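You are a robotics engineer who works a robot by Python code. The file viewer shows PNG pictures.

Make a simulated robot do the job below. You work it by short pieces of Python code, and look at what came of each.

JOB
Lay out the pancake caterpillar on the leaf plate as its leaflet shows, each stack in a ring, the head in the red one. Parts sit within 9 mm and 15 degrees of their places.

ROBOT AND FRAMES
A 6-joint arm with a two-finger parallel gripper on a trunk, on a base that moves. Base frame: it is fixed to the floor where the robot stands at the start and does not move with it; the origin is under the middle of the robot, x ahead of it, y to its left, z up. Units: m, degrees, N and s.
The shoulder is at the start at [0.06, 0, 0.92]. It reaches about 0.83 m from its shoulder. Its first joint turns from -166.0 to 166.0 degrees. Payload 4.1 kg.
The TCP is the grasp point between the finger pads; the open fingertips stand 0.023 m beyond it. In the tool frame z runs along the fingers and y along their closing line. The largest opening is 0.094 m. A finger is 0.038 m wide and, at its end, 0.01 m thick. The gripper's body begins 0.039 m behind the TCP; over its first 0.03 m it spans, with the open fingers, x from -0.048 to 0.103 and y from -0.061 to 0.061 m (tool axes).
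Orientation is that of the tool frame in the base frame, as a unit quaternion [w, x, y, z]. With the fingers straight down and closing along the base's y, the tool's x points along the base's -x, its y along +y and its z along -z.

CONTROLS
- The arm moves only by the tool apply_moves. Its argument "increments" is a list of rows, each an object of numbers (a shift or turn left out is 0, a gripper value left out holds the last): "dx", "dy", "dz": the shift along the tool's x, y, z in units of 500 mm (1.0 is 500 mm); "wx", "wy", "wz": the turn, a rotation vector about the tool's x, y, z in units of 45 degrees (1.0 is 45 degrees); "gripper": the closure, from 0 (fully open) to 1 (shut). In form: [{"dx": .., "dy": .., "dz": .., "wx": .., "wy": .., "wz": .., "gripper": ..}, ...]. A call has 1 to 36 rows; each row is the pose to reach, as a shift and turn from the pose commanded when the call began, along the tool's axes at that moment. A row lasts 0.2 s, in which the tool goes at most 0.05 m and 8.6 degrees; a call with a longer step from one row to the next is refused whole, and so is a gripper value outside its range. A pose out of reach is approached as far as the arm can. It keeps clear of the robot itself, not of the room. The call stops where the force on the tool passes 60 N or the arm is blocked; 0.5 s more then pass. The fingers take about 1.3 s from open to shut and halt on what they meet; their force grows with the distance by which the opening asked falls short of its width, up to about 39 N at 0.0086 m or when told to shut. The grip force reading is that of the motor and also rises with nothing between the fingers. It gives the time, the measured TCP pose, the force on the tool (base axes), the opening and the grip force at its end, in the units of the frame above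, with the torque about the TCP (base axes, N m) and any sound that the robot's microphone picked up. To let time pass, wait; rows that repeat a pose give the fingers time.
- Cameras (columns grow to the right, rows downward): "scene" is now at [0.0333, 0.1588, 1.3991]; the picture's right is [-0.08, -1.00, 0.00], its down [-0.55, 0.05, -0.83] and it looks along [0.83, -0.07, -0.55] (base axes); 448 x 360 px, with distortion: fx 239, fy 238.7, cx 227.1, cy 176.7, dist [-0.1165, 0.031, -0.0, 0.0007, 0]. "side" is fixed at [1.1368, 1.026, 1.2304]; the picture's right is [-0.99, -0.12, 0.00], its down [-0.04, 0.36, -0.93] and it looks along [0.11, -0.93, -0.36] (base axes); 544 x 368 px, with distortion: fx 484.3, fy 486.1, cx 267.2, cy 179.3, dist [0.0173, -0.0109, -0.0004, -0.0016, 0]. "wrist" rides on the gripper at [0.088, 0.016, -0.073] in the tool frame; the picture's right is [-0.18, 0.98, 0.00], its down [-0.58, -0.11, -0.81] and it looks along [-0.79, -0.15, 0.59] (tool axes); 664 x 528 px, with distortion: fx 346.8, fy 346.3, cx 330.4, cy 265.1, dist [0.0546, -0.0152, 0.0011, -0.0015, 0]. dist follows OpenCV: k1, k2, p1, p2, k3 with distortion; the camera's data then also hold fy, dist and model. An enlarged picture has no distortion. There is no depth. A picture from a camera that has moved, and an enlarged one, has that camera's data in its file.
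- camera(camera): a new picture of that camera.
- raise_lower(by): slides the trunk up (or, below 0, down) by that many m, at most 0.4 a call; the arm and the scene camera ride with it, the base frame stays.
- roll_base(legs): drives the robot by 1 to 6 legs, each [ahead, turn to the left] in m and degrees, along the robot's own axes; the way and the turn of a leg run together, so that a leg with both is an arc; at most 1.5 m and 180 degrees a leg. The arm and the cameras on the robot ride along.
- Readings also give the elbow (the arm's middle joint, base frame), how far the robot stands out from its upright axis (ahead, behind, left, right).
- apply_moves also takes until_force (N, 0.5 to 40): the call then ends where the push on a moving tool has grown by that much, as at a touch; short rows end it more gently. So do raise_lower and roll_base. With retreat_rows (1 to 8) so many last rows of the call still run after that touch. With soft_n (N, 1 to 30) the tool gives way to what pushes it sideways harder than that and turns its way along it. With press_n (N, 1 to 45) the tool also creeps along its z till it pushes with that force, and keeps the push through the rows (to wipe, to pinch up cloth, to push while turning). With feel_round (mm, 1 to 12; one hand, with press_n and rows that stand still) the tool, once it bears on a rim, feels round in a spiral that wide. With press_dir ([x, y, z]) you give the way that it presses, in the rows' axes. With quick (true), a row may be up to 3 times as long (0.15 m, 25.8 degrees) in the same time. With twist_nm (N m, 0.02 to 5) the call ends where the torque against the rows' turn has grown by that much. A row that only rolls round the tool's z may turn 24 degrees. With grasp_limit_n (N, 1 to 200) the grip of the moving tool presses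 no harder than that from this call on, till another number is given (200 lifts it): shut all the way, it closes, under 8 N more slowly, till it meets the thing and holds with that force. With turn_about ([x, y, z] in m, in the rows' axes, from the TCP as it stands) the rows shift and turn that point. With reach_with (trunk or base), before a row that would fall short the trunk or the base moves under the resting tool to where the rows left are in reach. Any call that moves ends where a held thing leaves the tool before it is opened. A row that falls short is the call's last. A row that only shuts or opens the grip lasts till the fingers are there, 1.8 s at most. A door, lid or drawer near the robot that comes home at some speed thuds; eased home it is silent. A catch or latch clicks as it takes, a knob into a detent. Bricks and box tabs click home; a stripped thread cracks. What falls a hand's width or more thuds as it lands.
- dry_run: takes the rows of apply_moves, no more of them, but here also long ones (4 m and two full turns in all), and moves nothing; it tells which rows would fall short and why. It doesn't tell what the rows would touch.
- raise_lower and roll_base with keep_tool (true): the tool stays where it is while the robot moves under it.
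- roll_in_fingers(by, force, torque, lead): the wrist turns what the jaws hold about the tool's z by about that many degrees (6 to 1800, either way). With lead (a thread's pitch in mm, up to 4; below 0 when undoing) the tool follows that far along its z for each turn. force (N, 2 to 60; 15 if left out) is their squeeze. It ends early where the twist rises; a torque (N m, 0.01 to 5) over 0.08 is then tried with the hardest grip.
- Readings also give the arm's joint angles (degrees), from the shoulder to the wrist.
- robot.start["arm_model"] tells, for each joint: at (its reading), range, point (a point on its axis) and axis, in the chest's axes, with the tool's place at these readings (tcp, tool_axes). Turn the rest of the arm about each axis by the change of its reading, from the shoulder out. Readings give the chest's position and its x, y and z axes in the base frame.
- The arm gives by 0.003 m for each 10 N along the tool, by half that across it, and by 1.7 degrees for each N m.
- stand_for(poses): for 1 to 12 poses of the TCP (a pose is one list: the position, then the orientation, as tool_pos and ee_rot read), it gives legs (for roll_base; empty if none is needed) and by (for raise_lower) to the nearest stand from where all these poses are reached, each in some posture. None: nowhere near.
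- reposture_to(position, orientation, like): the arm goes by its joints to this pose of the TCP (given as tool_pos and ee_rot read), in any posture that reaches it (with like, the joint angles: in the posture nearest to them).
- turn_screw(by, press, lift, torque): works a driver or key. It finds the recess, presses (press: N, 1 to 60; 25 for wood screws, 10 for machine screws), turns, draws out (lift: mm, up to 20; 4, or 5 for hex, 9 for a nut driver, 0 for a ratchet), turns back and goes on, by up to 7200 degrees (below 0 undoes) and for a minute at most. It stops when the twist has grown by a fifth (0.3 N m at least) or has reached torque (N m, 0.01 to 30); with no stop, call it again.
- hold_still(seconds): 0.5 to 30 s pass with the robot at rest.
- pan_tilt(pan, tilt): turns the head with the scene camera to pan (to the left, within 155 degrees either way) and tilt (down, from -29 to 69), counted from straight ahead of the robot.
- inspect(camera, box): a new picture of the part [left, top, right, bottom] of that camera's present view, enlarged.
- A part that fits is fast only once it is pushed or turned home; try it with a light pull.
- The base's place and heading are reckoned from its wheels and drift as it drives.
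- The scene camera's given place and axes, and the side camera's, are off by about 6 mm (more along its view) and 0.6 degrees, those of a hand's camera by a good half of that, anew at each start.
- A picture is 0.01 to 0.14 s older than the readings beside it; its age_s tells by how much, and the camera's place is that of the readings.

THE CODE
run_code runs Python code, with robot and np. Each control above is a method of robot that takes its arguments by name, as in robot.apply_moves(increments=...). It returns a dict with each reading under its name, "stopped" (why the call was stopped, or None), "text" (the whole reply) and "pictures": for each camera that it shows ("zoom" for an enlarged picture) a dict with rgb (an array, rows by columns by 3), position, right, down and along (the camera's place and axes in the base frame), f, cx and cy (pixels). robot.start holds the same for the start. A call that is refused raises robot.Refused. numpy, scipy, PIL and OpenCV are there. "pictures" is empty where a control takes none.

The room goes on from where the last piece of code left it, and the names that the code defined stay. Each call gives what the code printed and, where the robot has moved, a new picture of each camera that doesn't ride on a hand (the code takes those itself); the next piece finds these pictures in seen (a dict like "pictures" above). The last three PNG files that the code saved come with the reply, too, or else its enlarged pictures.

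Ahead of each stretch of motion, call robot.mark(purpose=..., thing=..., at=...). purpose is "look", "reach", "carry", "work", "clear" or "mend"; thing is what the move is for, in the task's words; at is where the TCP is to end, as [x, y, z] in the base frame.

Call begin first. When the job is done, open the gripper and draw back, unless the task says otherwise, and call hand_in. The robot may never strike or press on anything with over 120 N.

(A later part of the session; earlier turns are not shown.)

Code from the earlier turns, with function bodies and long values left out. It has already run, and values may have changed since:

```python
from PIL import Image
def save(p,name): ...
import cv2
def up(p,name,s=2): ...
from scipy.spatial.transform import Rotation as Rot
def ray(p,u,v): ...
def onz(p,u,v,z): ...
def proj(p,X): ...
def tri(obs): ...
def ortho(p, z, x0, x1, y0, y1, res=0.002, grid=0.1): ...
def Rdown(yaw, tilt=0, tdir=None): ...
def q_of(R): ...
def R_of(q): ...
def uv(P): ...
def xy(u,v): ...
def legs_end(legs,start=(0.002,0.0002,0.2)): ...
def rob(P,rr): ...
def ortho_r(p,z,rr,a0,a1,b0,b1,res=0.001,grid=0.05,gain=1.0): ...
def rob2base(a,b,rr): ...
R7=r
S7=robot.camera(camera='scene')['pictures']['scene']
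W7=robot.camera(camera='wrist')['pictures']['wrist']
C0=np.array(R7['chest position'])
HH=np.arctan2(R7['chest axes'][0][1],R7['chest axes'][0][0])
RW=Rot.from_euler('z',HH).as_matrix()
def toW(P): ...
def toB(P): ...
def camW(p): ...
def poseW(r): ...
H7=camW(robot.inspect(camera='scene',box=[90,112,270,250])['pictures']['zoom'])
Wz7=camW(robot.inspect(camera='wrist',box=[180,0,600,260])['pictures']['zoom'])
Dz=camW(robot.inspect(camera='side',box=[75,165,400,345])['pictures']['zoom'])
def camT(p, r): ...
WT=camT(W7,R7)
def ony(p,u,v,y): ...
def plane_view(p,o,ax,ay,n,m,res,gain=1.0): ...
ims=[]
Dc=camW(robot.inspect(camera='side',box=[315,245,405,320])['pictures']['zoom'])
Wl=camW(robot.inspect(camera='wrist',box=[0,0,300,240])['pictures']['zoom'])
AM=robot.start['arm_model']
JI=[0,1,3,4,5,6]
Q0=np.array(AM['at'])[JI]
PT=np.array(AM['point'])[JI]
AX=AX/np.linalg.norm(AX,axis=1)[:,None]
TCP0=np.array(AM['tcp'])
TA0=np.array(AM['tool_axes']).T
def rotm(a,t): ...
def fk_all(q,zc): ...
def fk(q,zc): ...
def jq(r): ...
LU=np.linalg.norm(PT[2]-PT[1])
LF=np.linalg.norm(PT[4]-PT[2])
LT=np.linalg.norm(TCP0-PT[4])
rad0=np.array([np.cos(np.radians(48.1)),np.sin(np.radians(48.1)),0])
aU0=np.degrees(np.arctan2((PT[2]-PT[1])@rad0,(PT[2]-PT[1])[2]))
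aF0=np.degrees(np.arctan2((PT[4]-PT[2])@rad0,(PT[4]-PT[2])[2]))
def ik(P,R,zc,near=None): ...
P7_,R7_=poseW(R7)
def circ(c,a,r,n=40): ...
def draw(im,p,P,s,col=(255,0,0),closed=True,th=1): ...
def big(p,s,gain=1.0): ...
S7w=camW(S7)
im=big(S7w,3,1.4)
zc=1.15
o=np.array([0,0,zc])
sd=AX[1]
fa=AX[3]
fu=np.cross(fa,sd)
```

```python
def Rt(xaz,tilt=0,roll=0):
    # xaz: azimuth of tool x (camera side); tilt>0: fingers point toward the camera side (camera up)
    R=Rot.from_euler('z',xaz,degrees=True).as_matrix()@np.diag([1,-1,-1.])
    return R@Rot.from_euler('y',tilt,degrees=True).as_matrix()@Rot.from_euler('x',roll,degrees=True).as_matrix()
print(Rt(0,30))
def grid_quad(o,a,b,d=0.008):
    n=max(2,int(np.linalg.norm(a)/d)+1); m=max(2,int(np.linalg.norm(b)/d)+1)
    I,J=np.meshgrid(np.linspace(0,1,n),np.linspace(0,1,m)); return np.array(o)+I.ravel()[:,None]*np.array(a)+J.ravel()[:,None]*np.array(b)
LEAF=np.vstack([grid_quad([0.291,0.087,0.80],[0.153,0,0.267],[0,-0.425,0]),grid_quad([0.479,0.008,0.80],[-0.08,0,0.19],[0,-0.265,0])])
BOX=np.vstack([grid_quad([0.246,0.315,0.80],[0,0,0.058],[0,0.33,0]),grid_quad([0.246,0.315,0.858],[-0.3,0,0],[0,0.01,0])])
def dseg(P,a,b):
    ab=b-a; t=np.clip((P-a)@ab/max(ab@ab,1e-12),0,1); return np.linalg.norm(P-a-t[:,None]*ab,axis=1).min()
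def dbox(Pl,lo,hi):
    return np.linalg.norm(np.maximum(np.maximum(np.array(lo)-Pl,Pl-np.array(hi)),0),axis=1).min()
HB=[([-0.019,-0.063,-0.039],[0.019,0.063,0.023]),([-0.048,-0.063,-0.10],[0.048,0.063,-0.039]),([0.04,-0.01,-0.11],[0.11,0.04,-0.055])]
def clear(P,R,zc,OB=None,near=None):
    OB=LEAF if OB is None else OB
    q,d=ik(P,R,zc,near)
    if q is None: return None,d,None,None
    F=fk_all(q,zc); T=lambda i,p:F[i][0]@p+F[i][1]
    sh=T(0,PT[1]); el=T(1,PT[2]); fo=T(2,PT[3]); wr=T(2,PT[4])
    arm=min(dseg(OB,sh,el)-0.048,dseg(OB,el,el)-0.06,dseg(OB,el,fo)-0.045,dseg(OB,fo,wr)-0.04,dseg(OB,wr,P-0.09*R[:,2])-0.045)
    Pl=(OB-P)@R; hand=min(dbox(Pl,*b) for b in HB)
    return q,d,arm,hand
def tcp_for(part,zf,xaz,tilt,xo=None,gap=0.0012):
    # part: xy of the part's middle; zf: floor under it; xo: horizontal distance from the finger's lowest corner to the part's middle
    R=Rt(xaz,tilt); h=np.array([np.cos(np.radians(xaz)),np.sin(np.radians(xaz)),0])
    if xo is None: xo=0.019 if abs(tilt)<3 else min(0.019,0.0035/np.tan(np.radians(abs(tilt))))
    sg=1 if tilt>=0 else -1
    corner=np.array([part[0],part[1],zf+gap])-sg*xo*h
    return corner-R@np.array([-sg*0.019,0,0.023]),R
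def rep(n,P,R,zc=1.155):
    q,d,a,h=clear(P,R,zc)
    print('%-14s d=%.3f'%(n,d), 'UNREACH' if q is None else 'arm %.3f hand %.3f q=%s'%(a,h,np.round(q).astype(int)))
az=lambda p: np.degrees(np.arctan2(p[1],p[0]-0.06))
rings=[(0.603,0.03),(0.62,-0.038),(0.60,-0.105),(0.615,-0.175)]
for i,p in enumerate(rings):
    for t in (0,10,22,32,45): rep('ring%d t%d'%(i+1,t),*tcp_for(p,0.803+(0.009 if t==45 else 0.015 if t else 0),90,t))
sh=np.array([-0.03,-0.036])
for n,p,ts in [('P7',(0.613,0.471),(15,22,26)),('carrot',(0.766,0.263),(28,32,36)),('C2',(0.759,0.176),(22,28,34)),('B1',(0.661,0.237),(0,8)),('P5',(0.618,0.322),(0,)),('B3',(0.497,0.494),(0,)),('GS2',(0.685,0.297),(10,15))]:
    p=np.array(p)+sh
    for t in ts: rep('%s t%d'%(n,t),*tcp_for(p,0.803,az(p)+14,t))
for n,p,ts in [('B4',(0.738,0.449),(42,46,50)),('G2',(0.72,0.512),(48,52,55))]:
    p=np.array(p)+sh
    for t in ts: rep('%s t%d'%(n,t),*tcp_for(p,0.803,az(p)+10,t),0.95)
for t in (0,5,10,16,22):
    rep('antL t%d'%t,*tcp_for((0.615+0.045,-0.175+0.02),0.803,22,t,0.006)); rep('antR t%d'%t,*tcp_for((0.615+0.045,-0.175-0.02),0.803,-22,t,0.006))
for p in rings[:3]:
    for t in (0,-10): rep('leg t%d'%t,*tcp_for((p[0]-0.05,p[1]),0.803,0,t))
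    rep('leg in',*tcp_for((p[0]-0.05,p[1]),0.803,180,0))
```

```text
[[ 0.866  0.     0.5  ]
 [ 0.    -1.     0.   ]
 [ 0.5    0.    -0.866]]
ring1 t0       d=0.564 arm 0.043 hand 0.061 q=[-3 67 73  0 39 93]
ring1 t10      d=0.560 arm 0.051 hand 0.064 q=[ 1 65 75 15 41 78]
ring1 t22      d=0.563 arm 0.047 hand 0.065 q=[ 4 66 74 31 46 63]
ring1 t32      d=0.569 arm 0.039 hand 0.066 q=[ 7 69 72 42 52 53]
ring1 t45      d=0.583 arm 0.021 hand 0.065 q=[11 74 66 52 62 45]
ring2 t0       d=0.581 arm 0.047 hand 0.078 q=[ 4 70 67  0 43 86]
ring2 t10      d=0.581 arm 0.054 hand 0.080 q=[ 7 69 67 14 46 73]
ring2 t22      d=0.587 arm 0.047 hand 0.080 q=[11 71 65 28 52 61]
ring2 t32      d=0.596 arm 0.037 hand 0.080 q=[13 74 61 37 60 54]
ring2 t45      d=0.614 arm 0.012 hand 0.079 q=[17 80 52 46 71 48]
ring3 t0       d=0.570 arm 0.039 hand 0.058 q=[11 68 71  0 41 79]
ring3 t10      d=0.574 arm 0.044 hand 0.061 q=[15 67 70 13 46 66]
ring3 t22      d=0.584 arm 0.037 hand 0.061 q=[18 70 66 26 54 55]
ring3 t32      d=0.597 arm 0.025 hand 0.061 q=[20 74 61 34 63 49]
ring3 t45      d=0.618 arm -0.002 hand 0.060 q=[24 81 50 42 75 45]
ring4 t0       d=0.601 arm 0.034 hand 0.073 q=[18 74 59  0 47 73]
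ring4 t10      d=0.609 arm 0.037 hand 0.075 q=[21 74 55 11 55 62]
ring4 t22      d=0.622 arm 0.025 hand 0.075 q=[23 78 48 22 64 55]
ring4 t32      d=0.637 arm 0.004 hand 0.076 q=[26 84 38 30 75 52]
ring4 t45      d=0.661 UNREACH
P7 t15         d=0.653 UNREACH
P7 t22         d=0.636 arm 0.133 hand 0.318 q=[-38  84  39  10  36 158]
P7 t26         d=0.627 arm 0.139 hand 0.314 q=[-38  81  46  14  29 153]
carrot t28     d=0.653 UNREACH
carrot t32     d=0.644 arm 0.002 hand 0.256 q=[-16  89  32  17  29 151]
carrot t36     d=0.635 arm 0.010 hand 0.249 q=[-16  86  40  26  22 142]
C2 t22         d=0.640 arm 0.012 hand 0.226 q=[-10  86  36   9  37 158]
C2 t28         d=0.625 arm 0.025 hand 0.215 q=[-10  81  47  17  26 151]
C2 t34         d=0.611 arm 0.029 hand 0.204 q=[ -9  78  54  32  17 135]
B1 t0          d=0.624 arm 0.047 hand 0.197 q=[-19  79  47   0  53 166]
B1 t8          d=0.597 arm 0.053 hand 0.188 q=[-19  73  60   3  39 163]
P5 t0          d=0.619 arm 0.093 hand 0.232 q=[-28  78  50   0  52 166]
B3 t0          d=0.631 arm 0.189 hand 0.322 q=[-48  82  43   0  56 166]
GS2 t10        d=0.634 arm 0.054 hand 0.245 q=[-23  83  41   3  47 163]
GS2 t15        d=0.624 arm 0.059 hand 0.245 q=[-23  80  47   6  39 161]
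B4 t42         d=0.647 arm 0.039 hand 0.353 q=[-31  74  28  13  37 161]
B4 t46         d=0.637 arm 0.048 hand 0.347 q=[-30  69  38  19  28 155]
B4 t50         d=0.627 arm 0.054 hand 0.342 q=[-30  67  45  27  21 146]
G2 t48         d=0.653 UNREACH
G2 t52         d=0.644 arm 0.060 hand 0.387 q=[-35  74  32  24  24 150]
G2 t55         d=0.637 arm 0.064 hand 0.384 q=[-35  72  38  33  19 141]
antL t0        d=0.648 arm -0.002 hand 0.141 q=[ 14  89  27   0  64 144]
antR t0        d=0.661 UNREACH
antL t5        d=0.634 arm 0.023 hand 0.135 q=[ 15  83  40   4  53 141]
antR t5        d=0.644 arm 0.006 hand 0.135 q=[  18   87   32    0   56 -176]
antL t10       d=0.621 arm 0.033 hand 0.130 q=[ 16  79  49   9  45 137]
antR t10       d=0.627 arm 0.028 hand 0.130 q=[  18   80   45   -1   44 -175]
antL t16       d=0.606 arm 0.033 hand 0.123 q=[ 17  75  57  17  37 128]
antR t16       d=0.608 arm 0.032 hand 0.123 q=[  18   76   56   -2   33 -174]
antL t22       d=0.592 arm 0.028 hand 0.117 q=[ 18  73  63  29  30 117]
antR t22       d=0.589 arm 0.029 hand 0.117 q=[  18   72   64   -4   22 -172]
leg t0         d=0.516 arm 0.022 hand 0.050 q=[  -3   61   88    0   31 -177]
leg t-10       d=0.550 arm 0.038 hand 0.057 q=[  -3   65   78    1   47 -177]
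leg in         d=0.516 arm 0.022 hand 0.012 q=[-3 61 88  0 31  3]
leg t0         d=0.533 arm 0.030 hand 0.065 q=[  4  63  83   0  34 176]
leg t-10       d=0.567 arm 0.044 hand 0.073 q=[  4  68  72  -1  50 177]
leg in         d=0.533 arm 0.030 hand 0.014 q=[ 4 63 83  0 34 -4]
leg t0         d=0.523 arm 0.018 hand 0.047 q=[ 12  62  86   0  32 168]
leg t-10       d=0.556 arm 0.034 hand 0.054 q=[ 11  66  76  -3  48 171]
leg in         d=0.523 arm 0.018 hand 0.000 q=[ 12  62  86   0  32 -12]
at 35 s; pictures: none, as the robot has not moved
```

```python
from scipy.optimize import least_squares
from scipy.ndimage import map_coordinates, gaussian_filter
def samp(img,q):
    return np.stack([map_coordinates(img[...,c],[q[...,1],q[...,0]],order=1,mode='nearest') for c in range(3)],-1)
def sil_pts(p,x,y,zb,h,r,th,rho=0.0):
    # silhouette of a cylinder with rounded edges (radius rho), per azimuth th
    n=np.stack([np.cos(th),np.sin(th),0*th],1); c=np.array([x,y,zb+h/2]); cam=np.array(p['position'])
    v=(c+r*n)-cam; v/=np.linalg.norm(v,axis=1)[:,None]
    a=(v*n).sum(1); b=v[:,2]
    ph=np.arctan2(a,-b)   # normal = n cos + z sin is square to the view
    top=ph>0
    C=np.array([x,y,0])+(r-rho)*n; C[:,2]=np.where(top,zb+h-rho,zb+rho)
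    N=n*np.cos(ph)[:,None]; N[:,2]=np.sin(ph)
    return C+rho*N,n,top
def edges(p,X,n,rng,sig=0.7,img=None,mode='grad'):
    img=gaussian_filter(p['rgb'].astype(float),(sig,sig,0)) if img is None else img
    s=np.linspace(-rng,rng,61); Q=proj(p,(X[:,None,:]+s[None,:,None]*n[:,None,:]).reshape(-1,3)).reshape(len(X),len(s),2)
    I=samp(img,Q); H,W_=img.shape[:2]
    ok=((Q[...,0]>1)&(Q[...,0]<W_-2)&(Q[...,1]>1)&(Q[...,1]<H-2)).all(1)
    if mode=='grad': G=np.linalg.norm(np.gradient(I,axis=1),axis=2)
    elif mode=='blue':
        B=(I[...,2]-I[...,0])/(I[...,2]+I[...,0]+20); G=np.gradient(I[...,2]-I[...,0],axis=1)
    elif mode=='dark': G=-I.sum(2); G=G-G.min(1,keepdims=True)
    k=np.clip(G[:,1:-1].argmax(1)+1,1,len(s)-2); i=np.arange(len(X)); g0,g1,g2=G[i,k-1],G[i,k],G[i,k+1]
    dk=np.clip(0.5*(g0-g2)/np.where(np.abs(g0-2*g1+g2)<1e-9,-1,(g0-2*g1+g2)),-1,1)
    off=s[k]+dk*(s[1]-s[0]); ok&=(k>1)&(k<len(s)-2)
    return off,ok,g1
def fit_disc(p,x,y,zb,h,r,rho=0.0,free_r=False,rng=0.006,mode='grad',only_top=False,mask=None,it=4):
    th=np.linspace(0,2*np.pi,90,endpoint=False); img=gaussian_filter(p['rgb'].astype(float),(0.7,0.7,0))
    for k in range(it):
        X,n,top=sil_pts(p,x,y,zb,h,r,th,rho); off,ok,g=edges(p,X,n,max(rng*0.6**k,0.0018),img=img,mode=mode)
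        if only_top: ok&=top
        if mask is not None: ok&=mask(X)
        if ok.sum()<8: return None
        A=np.c_[n[ok,:2],np.ones(ok.sum())] if free_r else n[ok,:2]
        so=least_squares(lambda d:A@d-off[ok],np.zeros(A.shape[1]),loss='cauchy',f_scale=0.0005)
        x+=so.x[0]; y+=so.x[1]
        if free_r: r+=so.x[2]
    return np.array([x,y,r,np.mean(np.abs(so.fun)<0.0006)*ok.mean()])
PARTS={'P1':(0.336,0.278),'P2':(0.427,0.269),'P3':(0.453,0.184),'P4':(0.507,0.288),'P5':(0.620,0.324),'P6':(0.389,0.44),'P7':(0.613,0.472),
'B1':(0.662,0.239),'B2':(0.514,0.402),'B3':(0.498,0.496),'B4':(0.738,0.45),'C1':(0.313,0.189),'C2':(0.76,0.179),'K':(0.767,0.266),'G1':(0.394,0.155),'G2':(0.722,0.513)}
DIM={'P':(0.009,0.0275,0.003),'B':(0.006,0.025,0.0005),'C':(0.010,0.018,0.0005),'K':(0.008,0.015,0.0005),'G':(0.013,0.009,0.004)}
ZT=0.802
OBS={}
for nm,cam,d in (('head',H7,(0,0)),('wrist',Wz7,(-0.002,-0.004)),('side',Dz,(0.003,-0.013))):
    for k,(x,y) in PARTS.items():
        h,r_,rho=DIM[k[0]]; f=fit_disc(cam,x+d[0],y+d[1],ZT,h,r_,rho,True,0.009)
        OBS[nm,k]=f
for k in PARTS: print(k,*[OBS[n,k] for n in ('head','wrist','side')])
Dq=camW(robot.inspect(camera='side',box=[165,225,345,310])['pictures']['zoom'])
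im=big(Dq,3,1.5)
for k in ('P1','P2','P3','P4','B2','P6'):
    f=OBS['side',k]; h,r_,rho=DIM[k[0]]
    X,n,t=sil_pts(Dq,f[0],f[1],ZT,h,f[2],np.linspace(0,6.283,90),rho); draw(im,Dq,X,3)
Image.fromarray(im).save('a.png')
```

```text
P1 [0.3388 0.2796 0.027  0.6889] None [0.3463 0.2688 0.0295 0.5222]
P2 [0.4304 0.2698 0.0267 0.5889] [0.4258 0.2663 0.0275 0.9222] [0.437  0.2577 0.0295 0.5111]
P3 [0.4565 0.1841 0.0268 0.6333] [0.4519 0.1798 0.0274 0.8333] [0.4615 0.1711 0.0286 0.5556]
P4 [0.5102 0.2896 0.0266 0.5444] [0.5069 0.2853 0.0273 0.7667] [0.5166 0.2753 0.0292 0.4111]
P5 [0.624  0.3258 0.0265 0.4889] [0.6214 0.321  0.0269 0.6444] [0.63   0.3085 0.0289 0.4333]
P6 [0.3922 0.4422 0.0268 0.5222] None [0.4044 0.4279 0.0276 0.5222]
P7 [0.6174 0.4755 0.0263 0.4889] [0.6166 0.4713 0.0265 0.4667] [0.622  0.4621 0.0244 0.3222]
B1 [0.6677 0.2402 0.0235 0.4556] [0.6662 0.2344 0.0239 0.7   ] [0.6751 0.222  0.025  0.4556]
B2 [0.5186 0.4045 0.0236 0.5   ] [0.516  0.4006 0.0243 0.7556] [0.5286 0.3889 0.0262 0.5111]
B3 [0.5014 0.4985 0.0236 0.4222] [0.4991 0.4953 0.0244 0.6444] [0.5147 0.4819 0.025  0.6   ]
B4 [0.7402 0.4512 0.0178 0.3333] [0.7445 0.4496 0.0238 0.5222] [0.7558 0.4334 0.0248 0.5333]
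C1 [0.3153 0.1897 0.0164 0.6333] None [0.3198 0.1799 0.0176 0.6444]
C2 [0.7643 0.1798 0.0136 0.4667] [0.7596 0.1739 0.0178 0.6778] [0.7643 0.1623 0.0174 0.5889]
K [0.7729 0.2674 0.0125 0.5111] [0.7731 0.2605 0.0131 0.4333] [0.7777 0.2477 0.0157 0.5111]
G1 [0.3909 0.1551 0.0044 0.5667] [0.3913 0.1518 0.0006 0.6889] [0.399  0.1464 0.0073 0.5444]
G2 [0.7195 0.5121 0.0031 0.5778] [0.7151 0.5039 0.0098 0.3111] [0.7335 0.4969 0.0073 0.4667]
at 35 s; pictures: a.png
```

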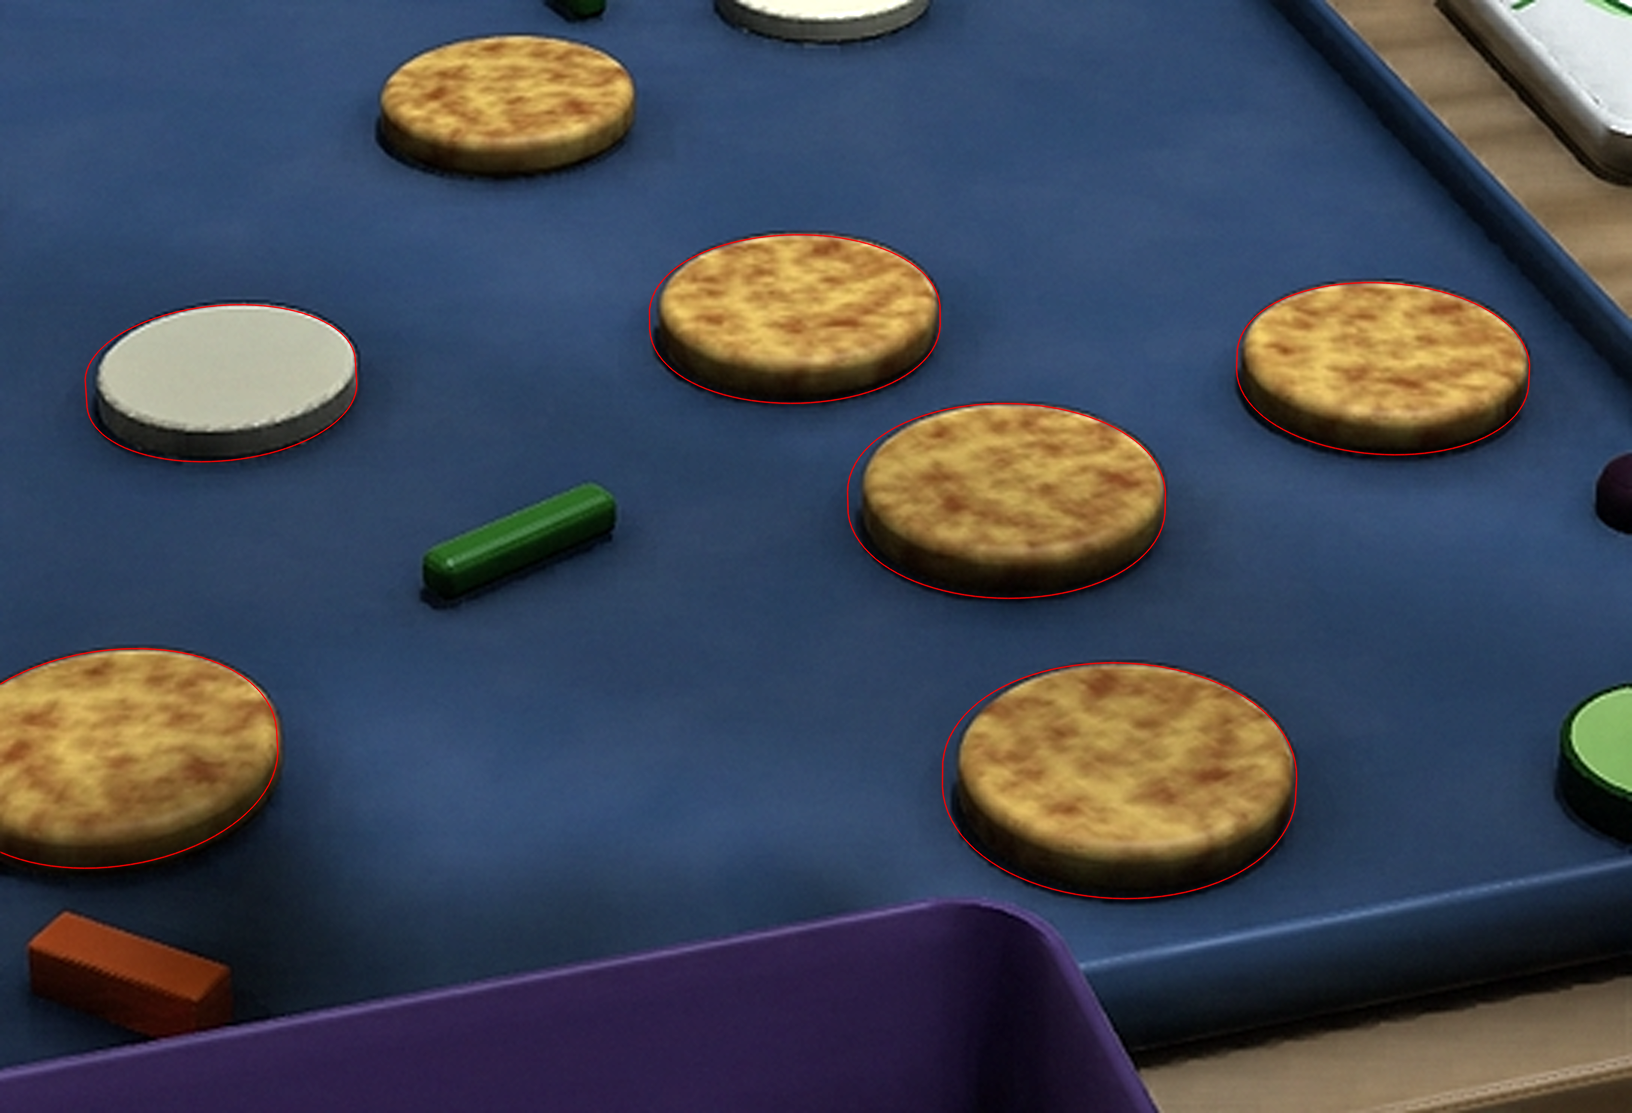

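```python
from scipy.spatial.transform import Slerp
ST={'P':np.array([0.3189,0.2880,1.2406]),'R':Rt(180),'g':0.0,'r':R7,'zc':1.15}
def gof(w): return float(np.clip(1-w/0.094,0,1))
def make_path(wps,vmax=0.042,wmax=8.0,acc=0.016,blend=0.03,vend=0.004):
    # wps: list of (P,R,g); corners are rounded; returns list of (P,R,g), one per row
    pts=[(ST['P'],ST['R'],ST['g'])]
    for w in wps:
        pts.append((np.array(w[0],float),pts[-1][1] if w[1] is None else w[1],pts[-1][2] if len(w)<3 or w[2] is None else w[2]))
    n=len(pts)-1; PP=np.array([p[0] for p in pts]); G=np.array([p[2] for p in pts]); SL=Slerp(np.arange(n+1),Rot.from_matrix([p[1] for p in pts]))
    L=np.linalg.norm(np.diff(PP,axis=0),axis=1)
    t=np.linspace(0,n,n*200+1); X=np.stack([np.interp(t,np.arange(n+1),PP[:,c]) for c in range(3)],1)
    for i in range(1,n):
        if L[i-1]<1e-6 or L[i]<1e-6: continue
        a=min(0.5,blend/L[i-1]); b=min(0.5,blend/L[i]); m=(t>=i-a)&(t<=i+b)
        s=np.where(t[m]<i,0.5*(t[m]-(i-a))/a,0.5+0.5*(t[m]-i)/b)[:,None]
        A=PP[i]+a*(PP[i-1]-PP[i]); B=PP[i]+b*(PP[i+1]-PP[i]); X[m]=(1-s)**2*A+2*s*(1-s)*PP[i]+s*s*B
    RR=SL(t); dp=np.linalg.norm(np.diff(X,axis=0),axis=1); dr=np.degrees((RR[:-1].inv()*RR[1:]).magnitude())
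    ds=np.maximum(np.maximum(dp,dr/wmax*vmax),1e-9); S=np.r_[0,np.cumsum(ds)]
    v=np.minimum(vmax,np.minimum(np.sqrt(2*acc*S+0.006**2),np.sqrt(2*acc*0.7*(S[-1]-S)+vend**2)))
    T=np.r_[0,np.cumsum(ds/(0.5*(v[1:]+v[:-1])))]; N=max(1,int(np.ceil(T[-1])))
    tt=np.interp(np.linspace(0,T[-1],N+1)[1:],T,t)
    return [(np.array([np.interp(u,t,X[:,c]) for c in range(3)]),SL(min(u,n)).as_matrix(),float(np.interp(u,np.arange(n+1),G))) for u in tt]
def rows_of(path):
    out=[]
    for P,R,g in path:
        d=ST['R'].T@(P-ST['P'])/0.5; w=Rot.from_matrix(ST['R'].T@R).as_rotvec(degrees=True)/45
        out.append(dict(dx=float(d[0]),dy=float(d[1]),dz=float(d[2]),wx=float(w[0]),wy=float(w[1]),wz=float(w[2]),gripper=float(np.clip(g,0,1))))
    return out
def check(path,zc=None,verbose=False):
    zc=ST['zc'] if zc is None else zc; q=jq(ST['r']); am=hm=bm=wm=9; dm=0; j7=0; jump=0; j6=999
    for P,R,g in path:
        qn,d,a,h=clear(P,R,zc,near=q); dm=max(dm,d)
        if qn is None: print('UNREACH',P); continue
        _,_,a2,h2=clear(P,R,zc,BOX,near=q)
        cor=np.array([[x,y,z] for b in HB for x in (b[0][0],b[1][0]) for y in (b[0][1],b[1][1]) for z in (b[0][2],b[1][2])])@R.T+P
        wm=min(wm,0.826-cor[:,0].max(),0.642-cor[:,1].max())
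        jump=max(jump,np.abs(qn-q).max()); q=qn; am=min(am,a); hm=min(hm,h); bm=min(bm,a2,h2); j7=max(j7,abs(q[5])); j6=min(j6,abs(q[4]))
        if verbose: print(P,np.round(q).astype(int),'%.3f %.3f %.3f'%(d,a,h))
    print('rows %d | leaflet arm %.3f hand %.3f | box %.3f wall %.3f | stretch %.3f J7max %.0f J6min %.0f jump %.0f'%(len(path),am,hm,bm,wm,dm,j7,j6,jump))
    return min(am,hm,bm,wm)>0.004 and dm<0.652 and j7<171.5 and jump<35
def show(r):
    P,R=poseW(r); e=Rot.from_matrix(ST['R'].T@R).as_rotvec(degrees=True)
    print('t %.1f'%r['time'],'P',P,'err',np.round((P-ST['P'])*1000,1),np.round(e,1),'F',np.round(RW.T@np.array(r['wrist_force']),1),'gap',r['finger_gap'],'grip',r['grasp_force'],'q',jq(r),'zc',r['chest position'][2],'stopped',r['stopped'],{k:r[k] for k in r if k not in R7 })
def run(path,force=False,**kw):
    ok=check(path)
    if not ok and not force: raise RuntimeError('path not clear')
    assert len(path)<=36,len(path)
    r=robot.apply_moves(increments=rows_of(path),**kw)
    if r['stopped']:
        ST['P'],ST['R']=poseW(r); print(r['text'])
    else: ST['P'],ST['R']=path[-1][0],path[-1][1]
    ST['g']=path[-1][2]; ST['r']=r; ST['zc']=r['chest position'][2]; show(r); return r
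def mark(p,thing,P): robot.mark(purpose=p,thing=thing,at=[round(float(a),4) for a in toB(P)])
LOG=[]
def wpic(tag=''):
    p=camW(robot.camera(camera='wrist')['pictures']['wrist']); p['cmd']=(ST['P'].copy(),ST['R'].copy()); p['meas']=poseW(ST['r']); p['q']=jq(ST['r']); p['tag']=tag; LOG.append(p); return p
def spic(cam,box): return camW(robot.inspect(camera=cam,box=box)['pictures']['zoom'])
p=np.array([0.4535,0.182])
path=make_path([([0.43,0.215,1.02],Rt(100),gof(0.078)),([*p,0.875],Rt(90),gof(0.074))],blend=0.08)
check(path); print(robot.dry_run(increments=rows_of(path))['text'])
mark('reach','pancake',[*p,0.826])
r=run(path); w=wpic('P3 hover'); up(w,'a.png',2)
up(spic('side',[230,100,420,300]),'b.png',2)
up(robot.camera(camera='scene')['pictures']['scene'],'c.png',3)
```

```text
rows 17 | leaflet arm 0.050 hand 0.047 | box 0.177 wall 0.289 | stretch 0.467 J7max 115 J6min 26 jump 6
every row is in reach
rows 17 | leaflet arm 0.050 hand 0.047 | box 0.177 wall 0.289 | stretch 0.467 J7max 115 J6min 26 jump 6
t 38.9 P [0.4547 0.1831 0.8753] err [1.2 1.1 0.3] [-0.1 -0.   0.2] F [ 0.2 -0.4  0.5] gap 0.0751 grip 0.2 q [-25.   46.6 107.    0.   26.4 115.2] zc 1.1495 stopped None {"joints allow a turn about the tool's z of": [50.0, -280.0]}
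at 39 s; pictures: scene, side, a.png, b.png, c.png
```

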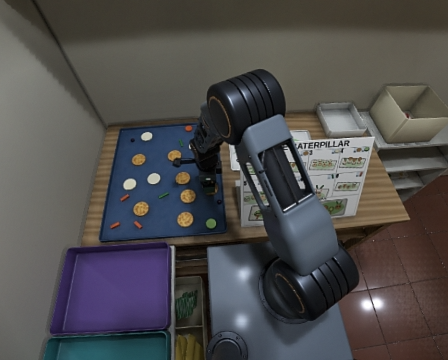

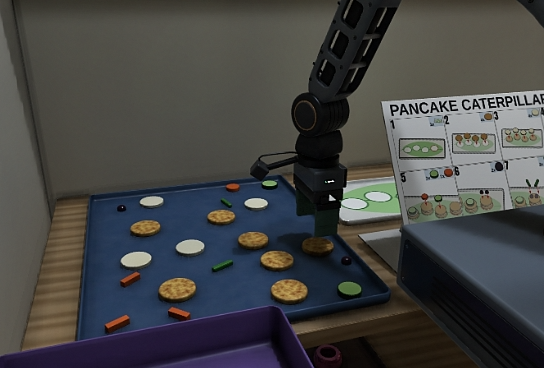

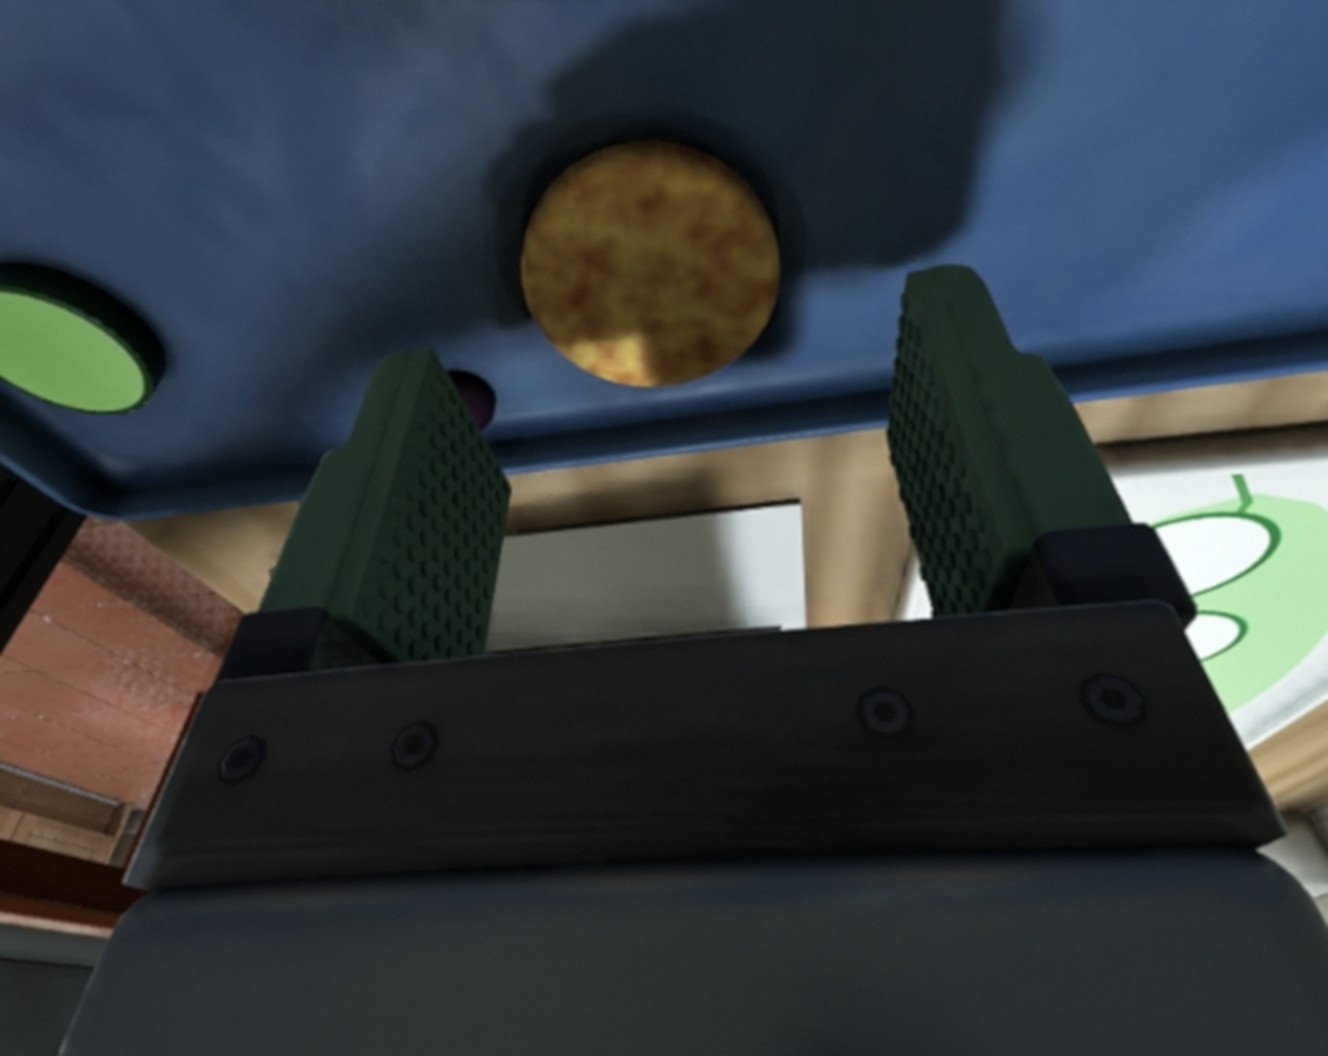

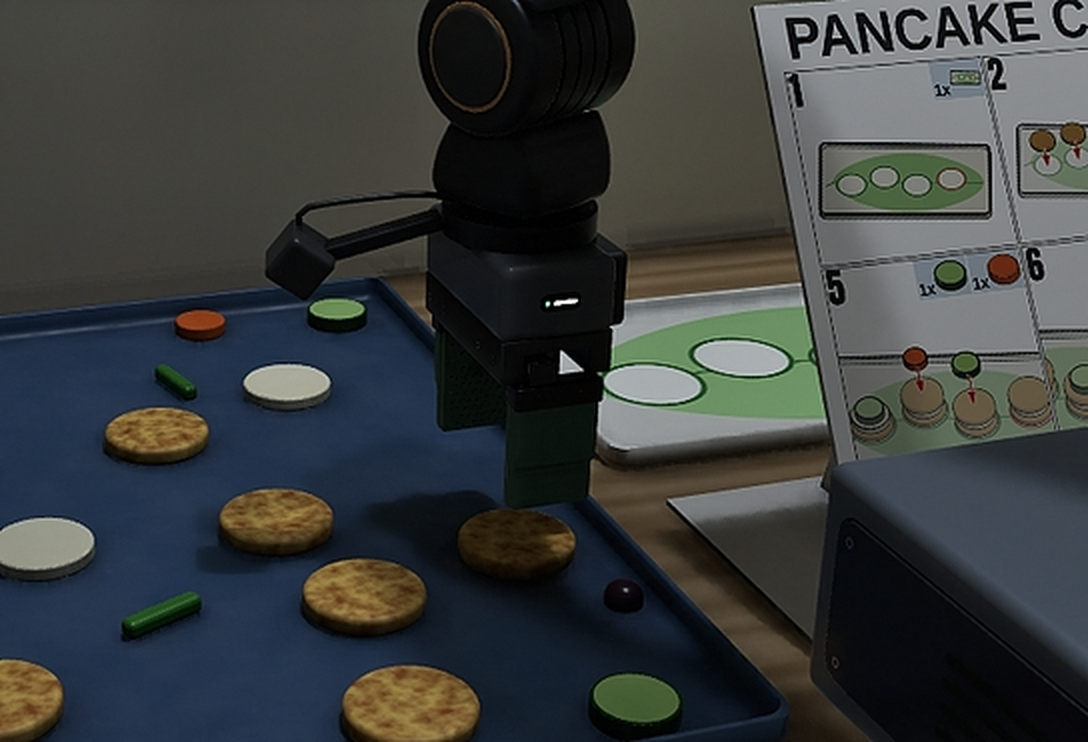

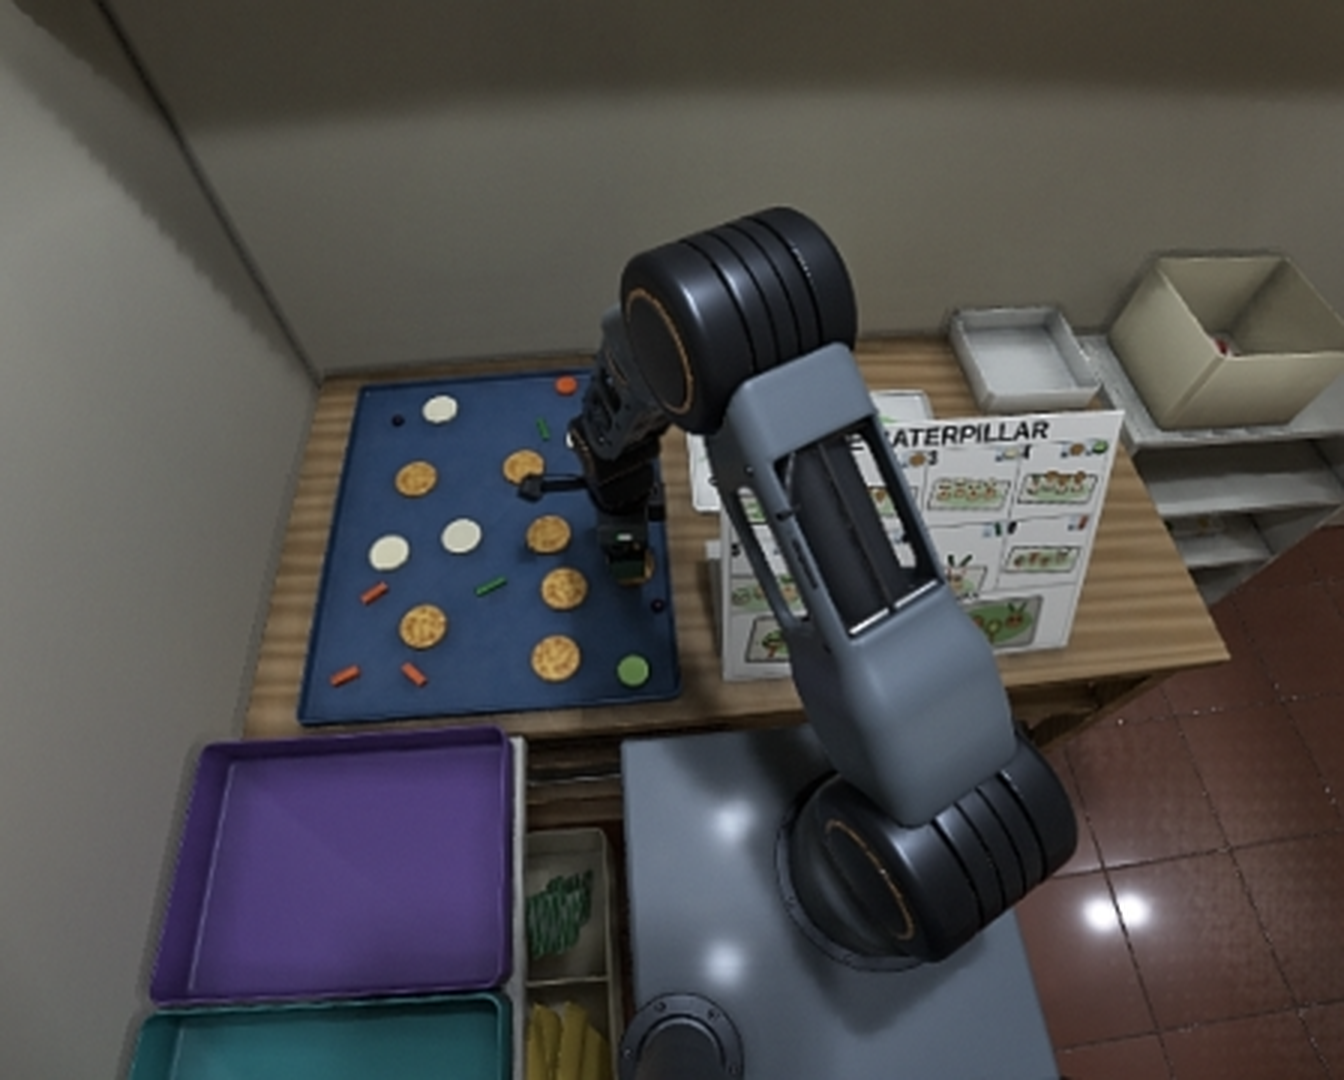

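```python
FA1=spic('scene',[305,185,365,230]); up(FA1,'c.png',3)
za=spic('wrist',[170,150,290,270]); zb=spic('wrist',[400,110,520,230])
Image.fromarray(np.hstack([big(za,1.5,2),big(zb,1.5,2)])).save('a.png'); print(za['rgb'].shape, za['f'],za['cx'],za['cy'])
for z in (0.798,0.802,0.806):
    print(z,fit_disc(w,0.454,0.182,z,0.0095,0.0275,0.003,True,0.008,'blue'),fit_disc(camW(W7),0.452,0.18,z,0.0095,0.0275,0.003,True,0.008,'blue'))
Pm,Rm=w['meas']; print(Rm.T@(w['position']-Pm),Rm.T@w['right'],Rm.T@w['down'],Rm.T@w['along'])
print(fk(w['q'],1.15),Pm,Rm)
ZS=spic('side',[285,165,365,270]); up(ZS,'b.png',2)
```

```text
(524, 664, 3) 1519.4 766.7 502.0
0.798 [0.4504 0.175  0.0299 1.    ] [0.4526 0.1791 0.0282 0.7667]
0.802 [0.4509 0.1776 0.029  1.    ] [0.4509 0.1801 0.0279 0.7667]
0.806 [0.4515 0.1803 0.0282 1.    ] [0.4492 0.1811 0.0277 0.7667]
[ 0.0877  0.0161 -0.0725] [-0.1832  0.983   0.001 ] [-0.5812 -0.1075 -0.8067] [-0.7929 -0.1483  0.591 ]
(array([0.4533, 0.1832, 0.8756]), array([[ 0.0035,  1.    ,  0.    ],
       [ 1.    , -0.0035,  0.0001],
       [ 0.0001, -0.    , -1.    ]])) [0.4547 0.1831 0.8753] [[ 0.0033  1.      0.002 ]
 [ 1.     -0.0033 -0.0004]
 [-0.0004  0.002  -1.    ]]
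at 39 s; pictures: c.png, a.png, b.png
```

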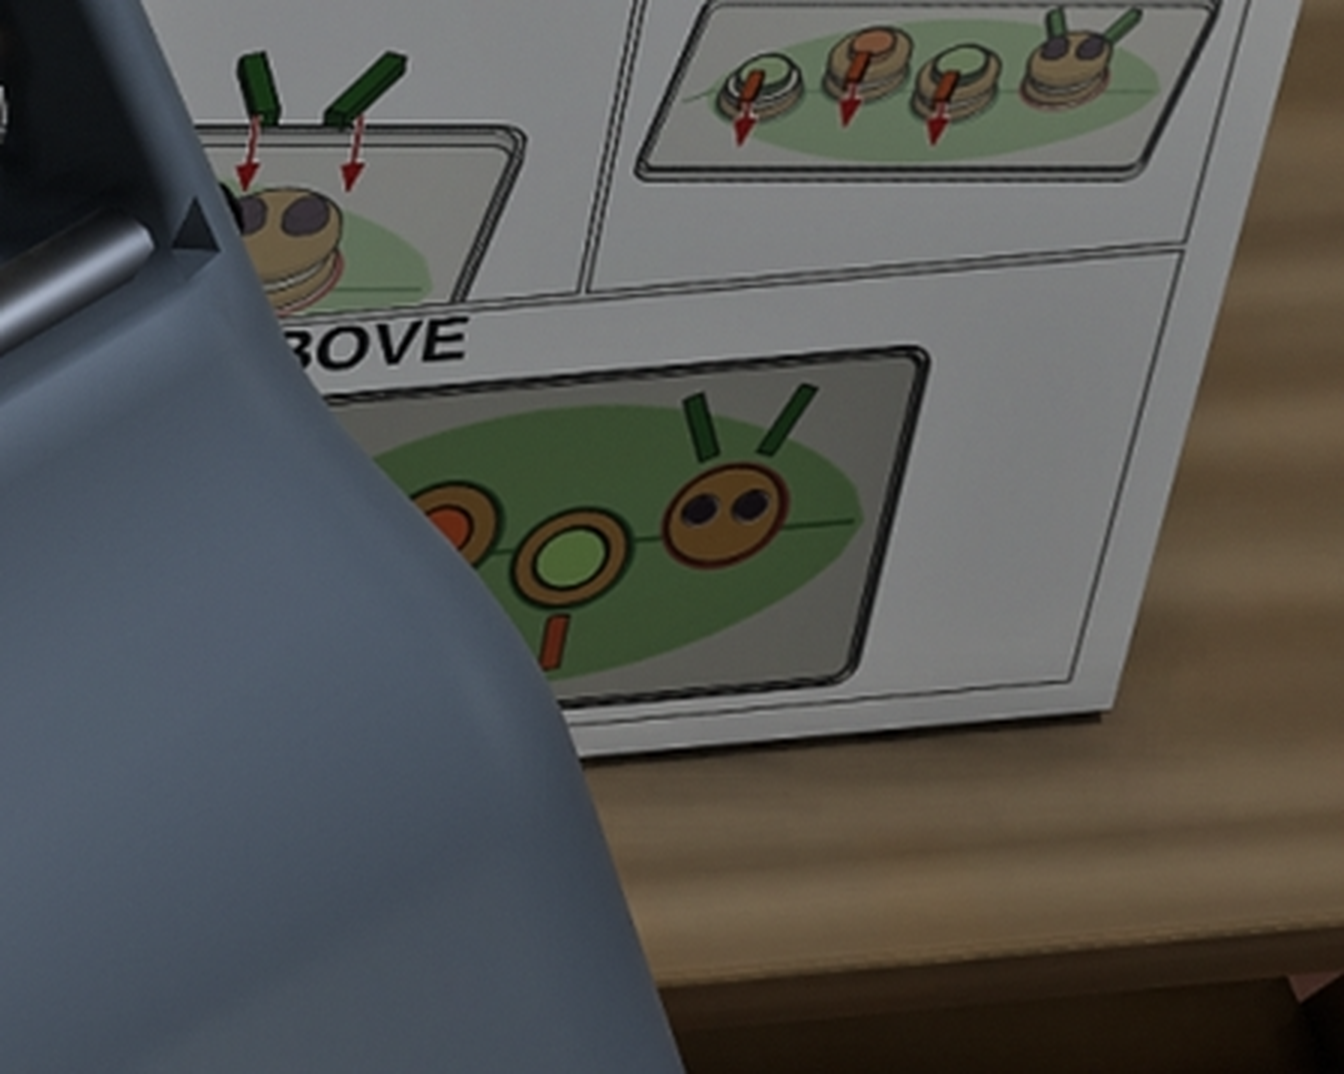

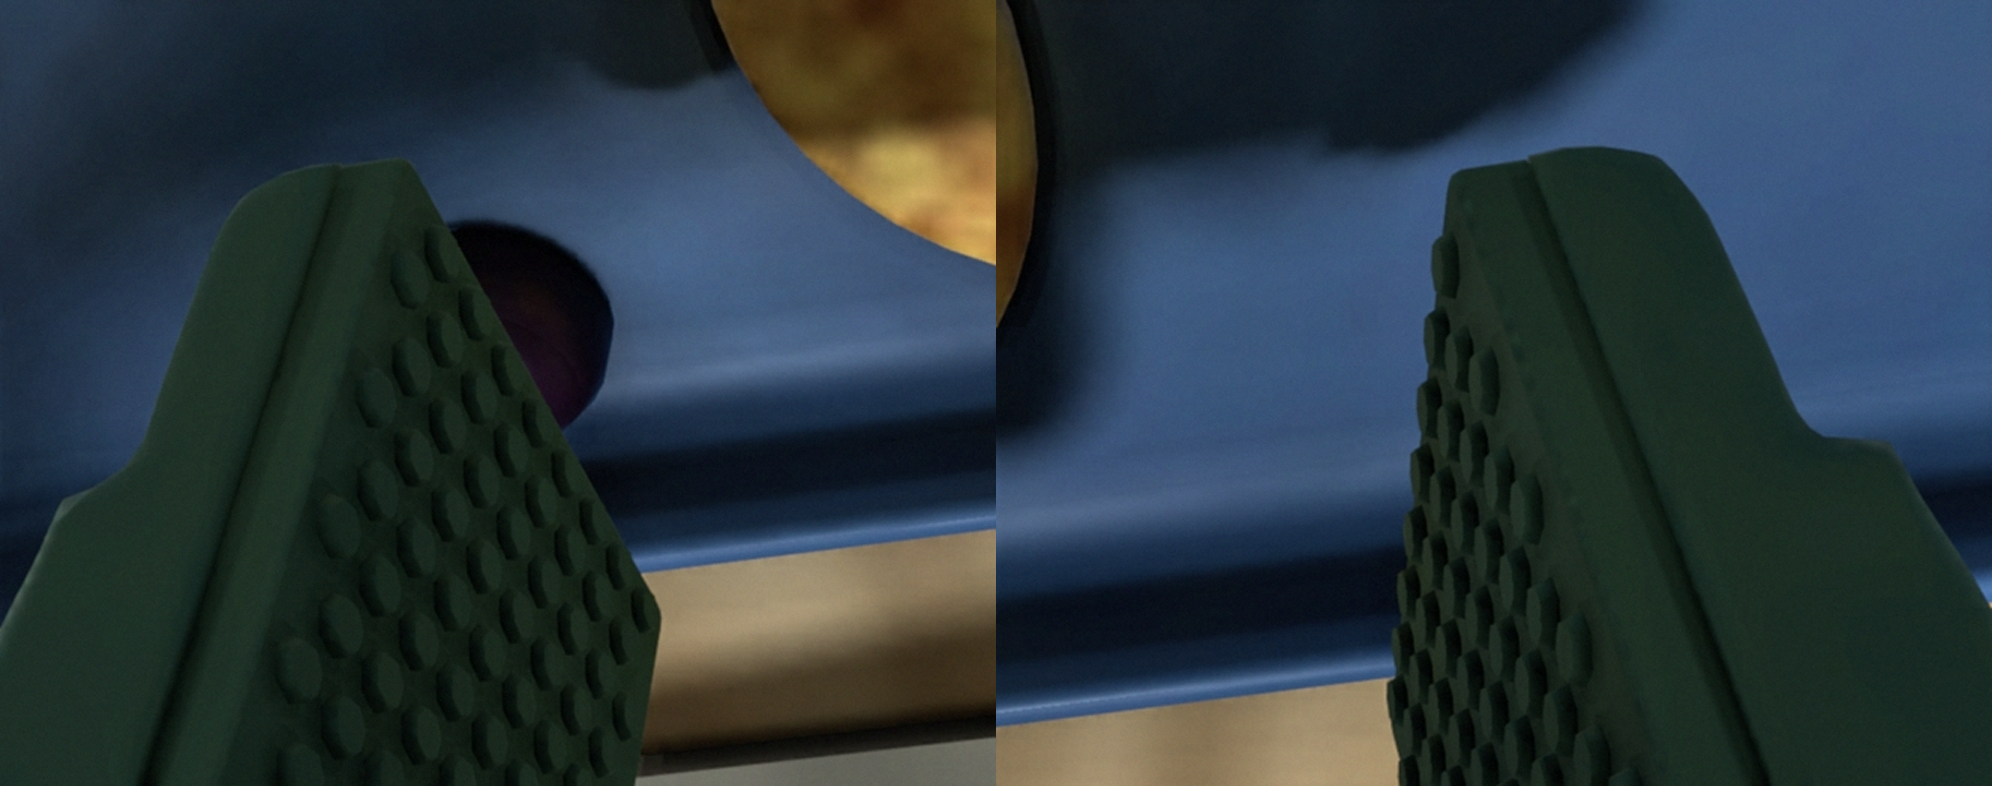

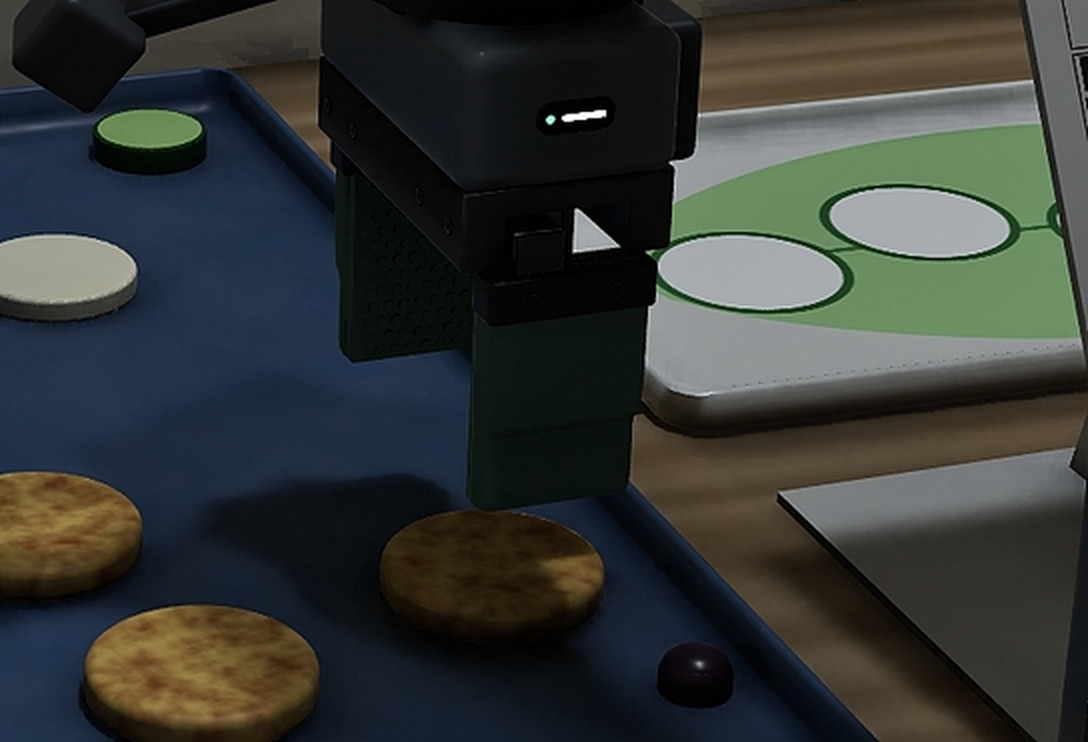

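```python
CT_p=np.array([0.0878,0.0160,-0.0726]); CT_R=np.array([[-0.1838,0.9830,0.0],[-0.5812,-0.1087,-0.8065],[-0.7928,-0.1482,0.5913]]).T
u_,_,v_=np.linalg.svd(CT_R); CT_R=u_@v_
CAL={'dp':np.zeros(3),'dr':np.zeros(3)}
def recam(p,P,R,cal=None):
    cal=CAL if cal is None else cal
    q=dict(p); M=R@Rot.from_rotvec(cal['dr']).as_matrix()@CT_R
    q['position']=P+R@(CT_p+cal['dp']); q['right'],q['down'],q['along']=M.T; return q
I3=np.eye(3); O3=np.zeros(3)
fobs=[(za,(410/1.5,160/1.5),1,-1,0.0751),(za,(661/1.5,607/1.5),-1,-1,0.0751),(zb,(456/1.5,172/1.5),1,1,0.0751),
      (W7,(383/2-.25,360/2-.25),1,-1,0.0938),(W7,(467/2-.25,494/2-.25),-1,-1,0.0938),(W7,(974/2-.25,263/2-.25),1,1,0.0938)]
def res(x):
    cal={'dp':x[:3],'dr':x[3:6]}; out=[]
    for p,uv_,sx,sy,g in fobs:
        X=np.array([sx*x[6],sy*(g/2+x[8]),x[7]]); out+=list((proj(recam(p,O3,I3,cal),X)[0]-uv_)/p['f']*346/1.0)
    out+=list(x[:3]/0.003)+list(x[3:6]/np.radians(0.3))+[(x[6]-0.0185)/0.0005,(x[7]-0.0225)/0.0005,(x[8]-0.001)/0.0007]
    return np.array(out)
so=least_squares(res,np.r_[np.zeros(6),0.0185,0.0225,0.001],x_scale=1e-3); print(so.x*1000,np.round(so.fun,1))
cov=np.linalg.inv(so.jac.T@so.jac); print(np.sqrt(np.diag(cov))*1000)
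CAL={'dp':so.x[:3],'dr':so.x[3:6]}
wc=recam(w,*w['meas']); w7c=recam(W7,np.array([0.3189,0.288,1.2406]),Rt(180))
for z in (0.800,0.804,0.808):
    print(z,fit_disc(wc,0.454,0.182,z,0.0095,0.0275,0.003,True,0.008,'blue'),fit_disc(w7c,0.452,0.18,z,0.0095,0.0275,0.003,True,0.008,'blue'))
```

```text
[-0.8162 -2.7355  0.433  -1.9146  0.9902  1.9072 18.2797 22.488   1.126 ] [-0.2  0.7 -0.2  0.4  0.3  0.5 -0.7 -0.9  1.3 -0.8 -0.3 -0.  -0.3 -0.9
  0.1 -0.4  0.2  0.4 -0.4 -0.   0.2]
[1.0817 0.6937 1.2488 4.345  4.9266 3.6751 0.2805 0.4942 0.4984]
0.8 [0.4481 0.1761 0.0294 1.    ] [0.4498 0.1778 0.028  0.7667]
0.804 [0.4487 0.1788 0.0285 1.    ] [0.4481 0.1788 0.0278 0.7667]
0.808 [0.4492 0.1814 0.0276 1.    ] [0.4463 0.1797 0.0275 0.7778]
at 39 s; pictures: none, as the robot has not moved
```

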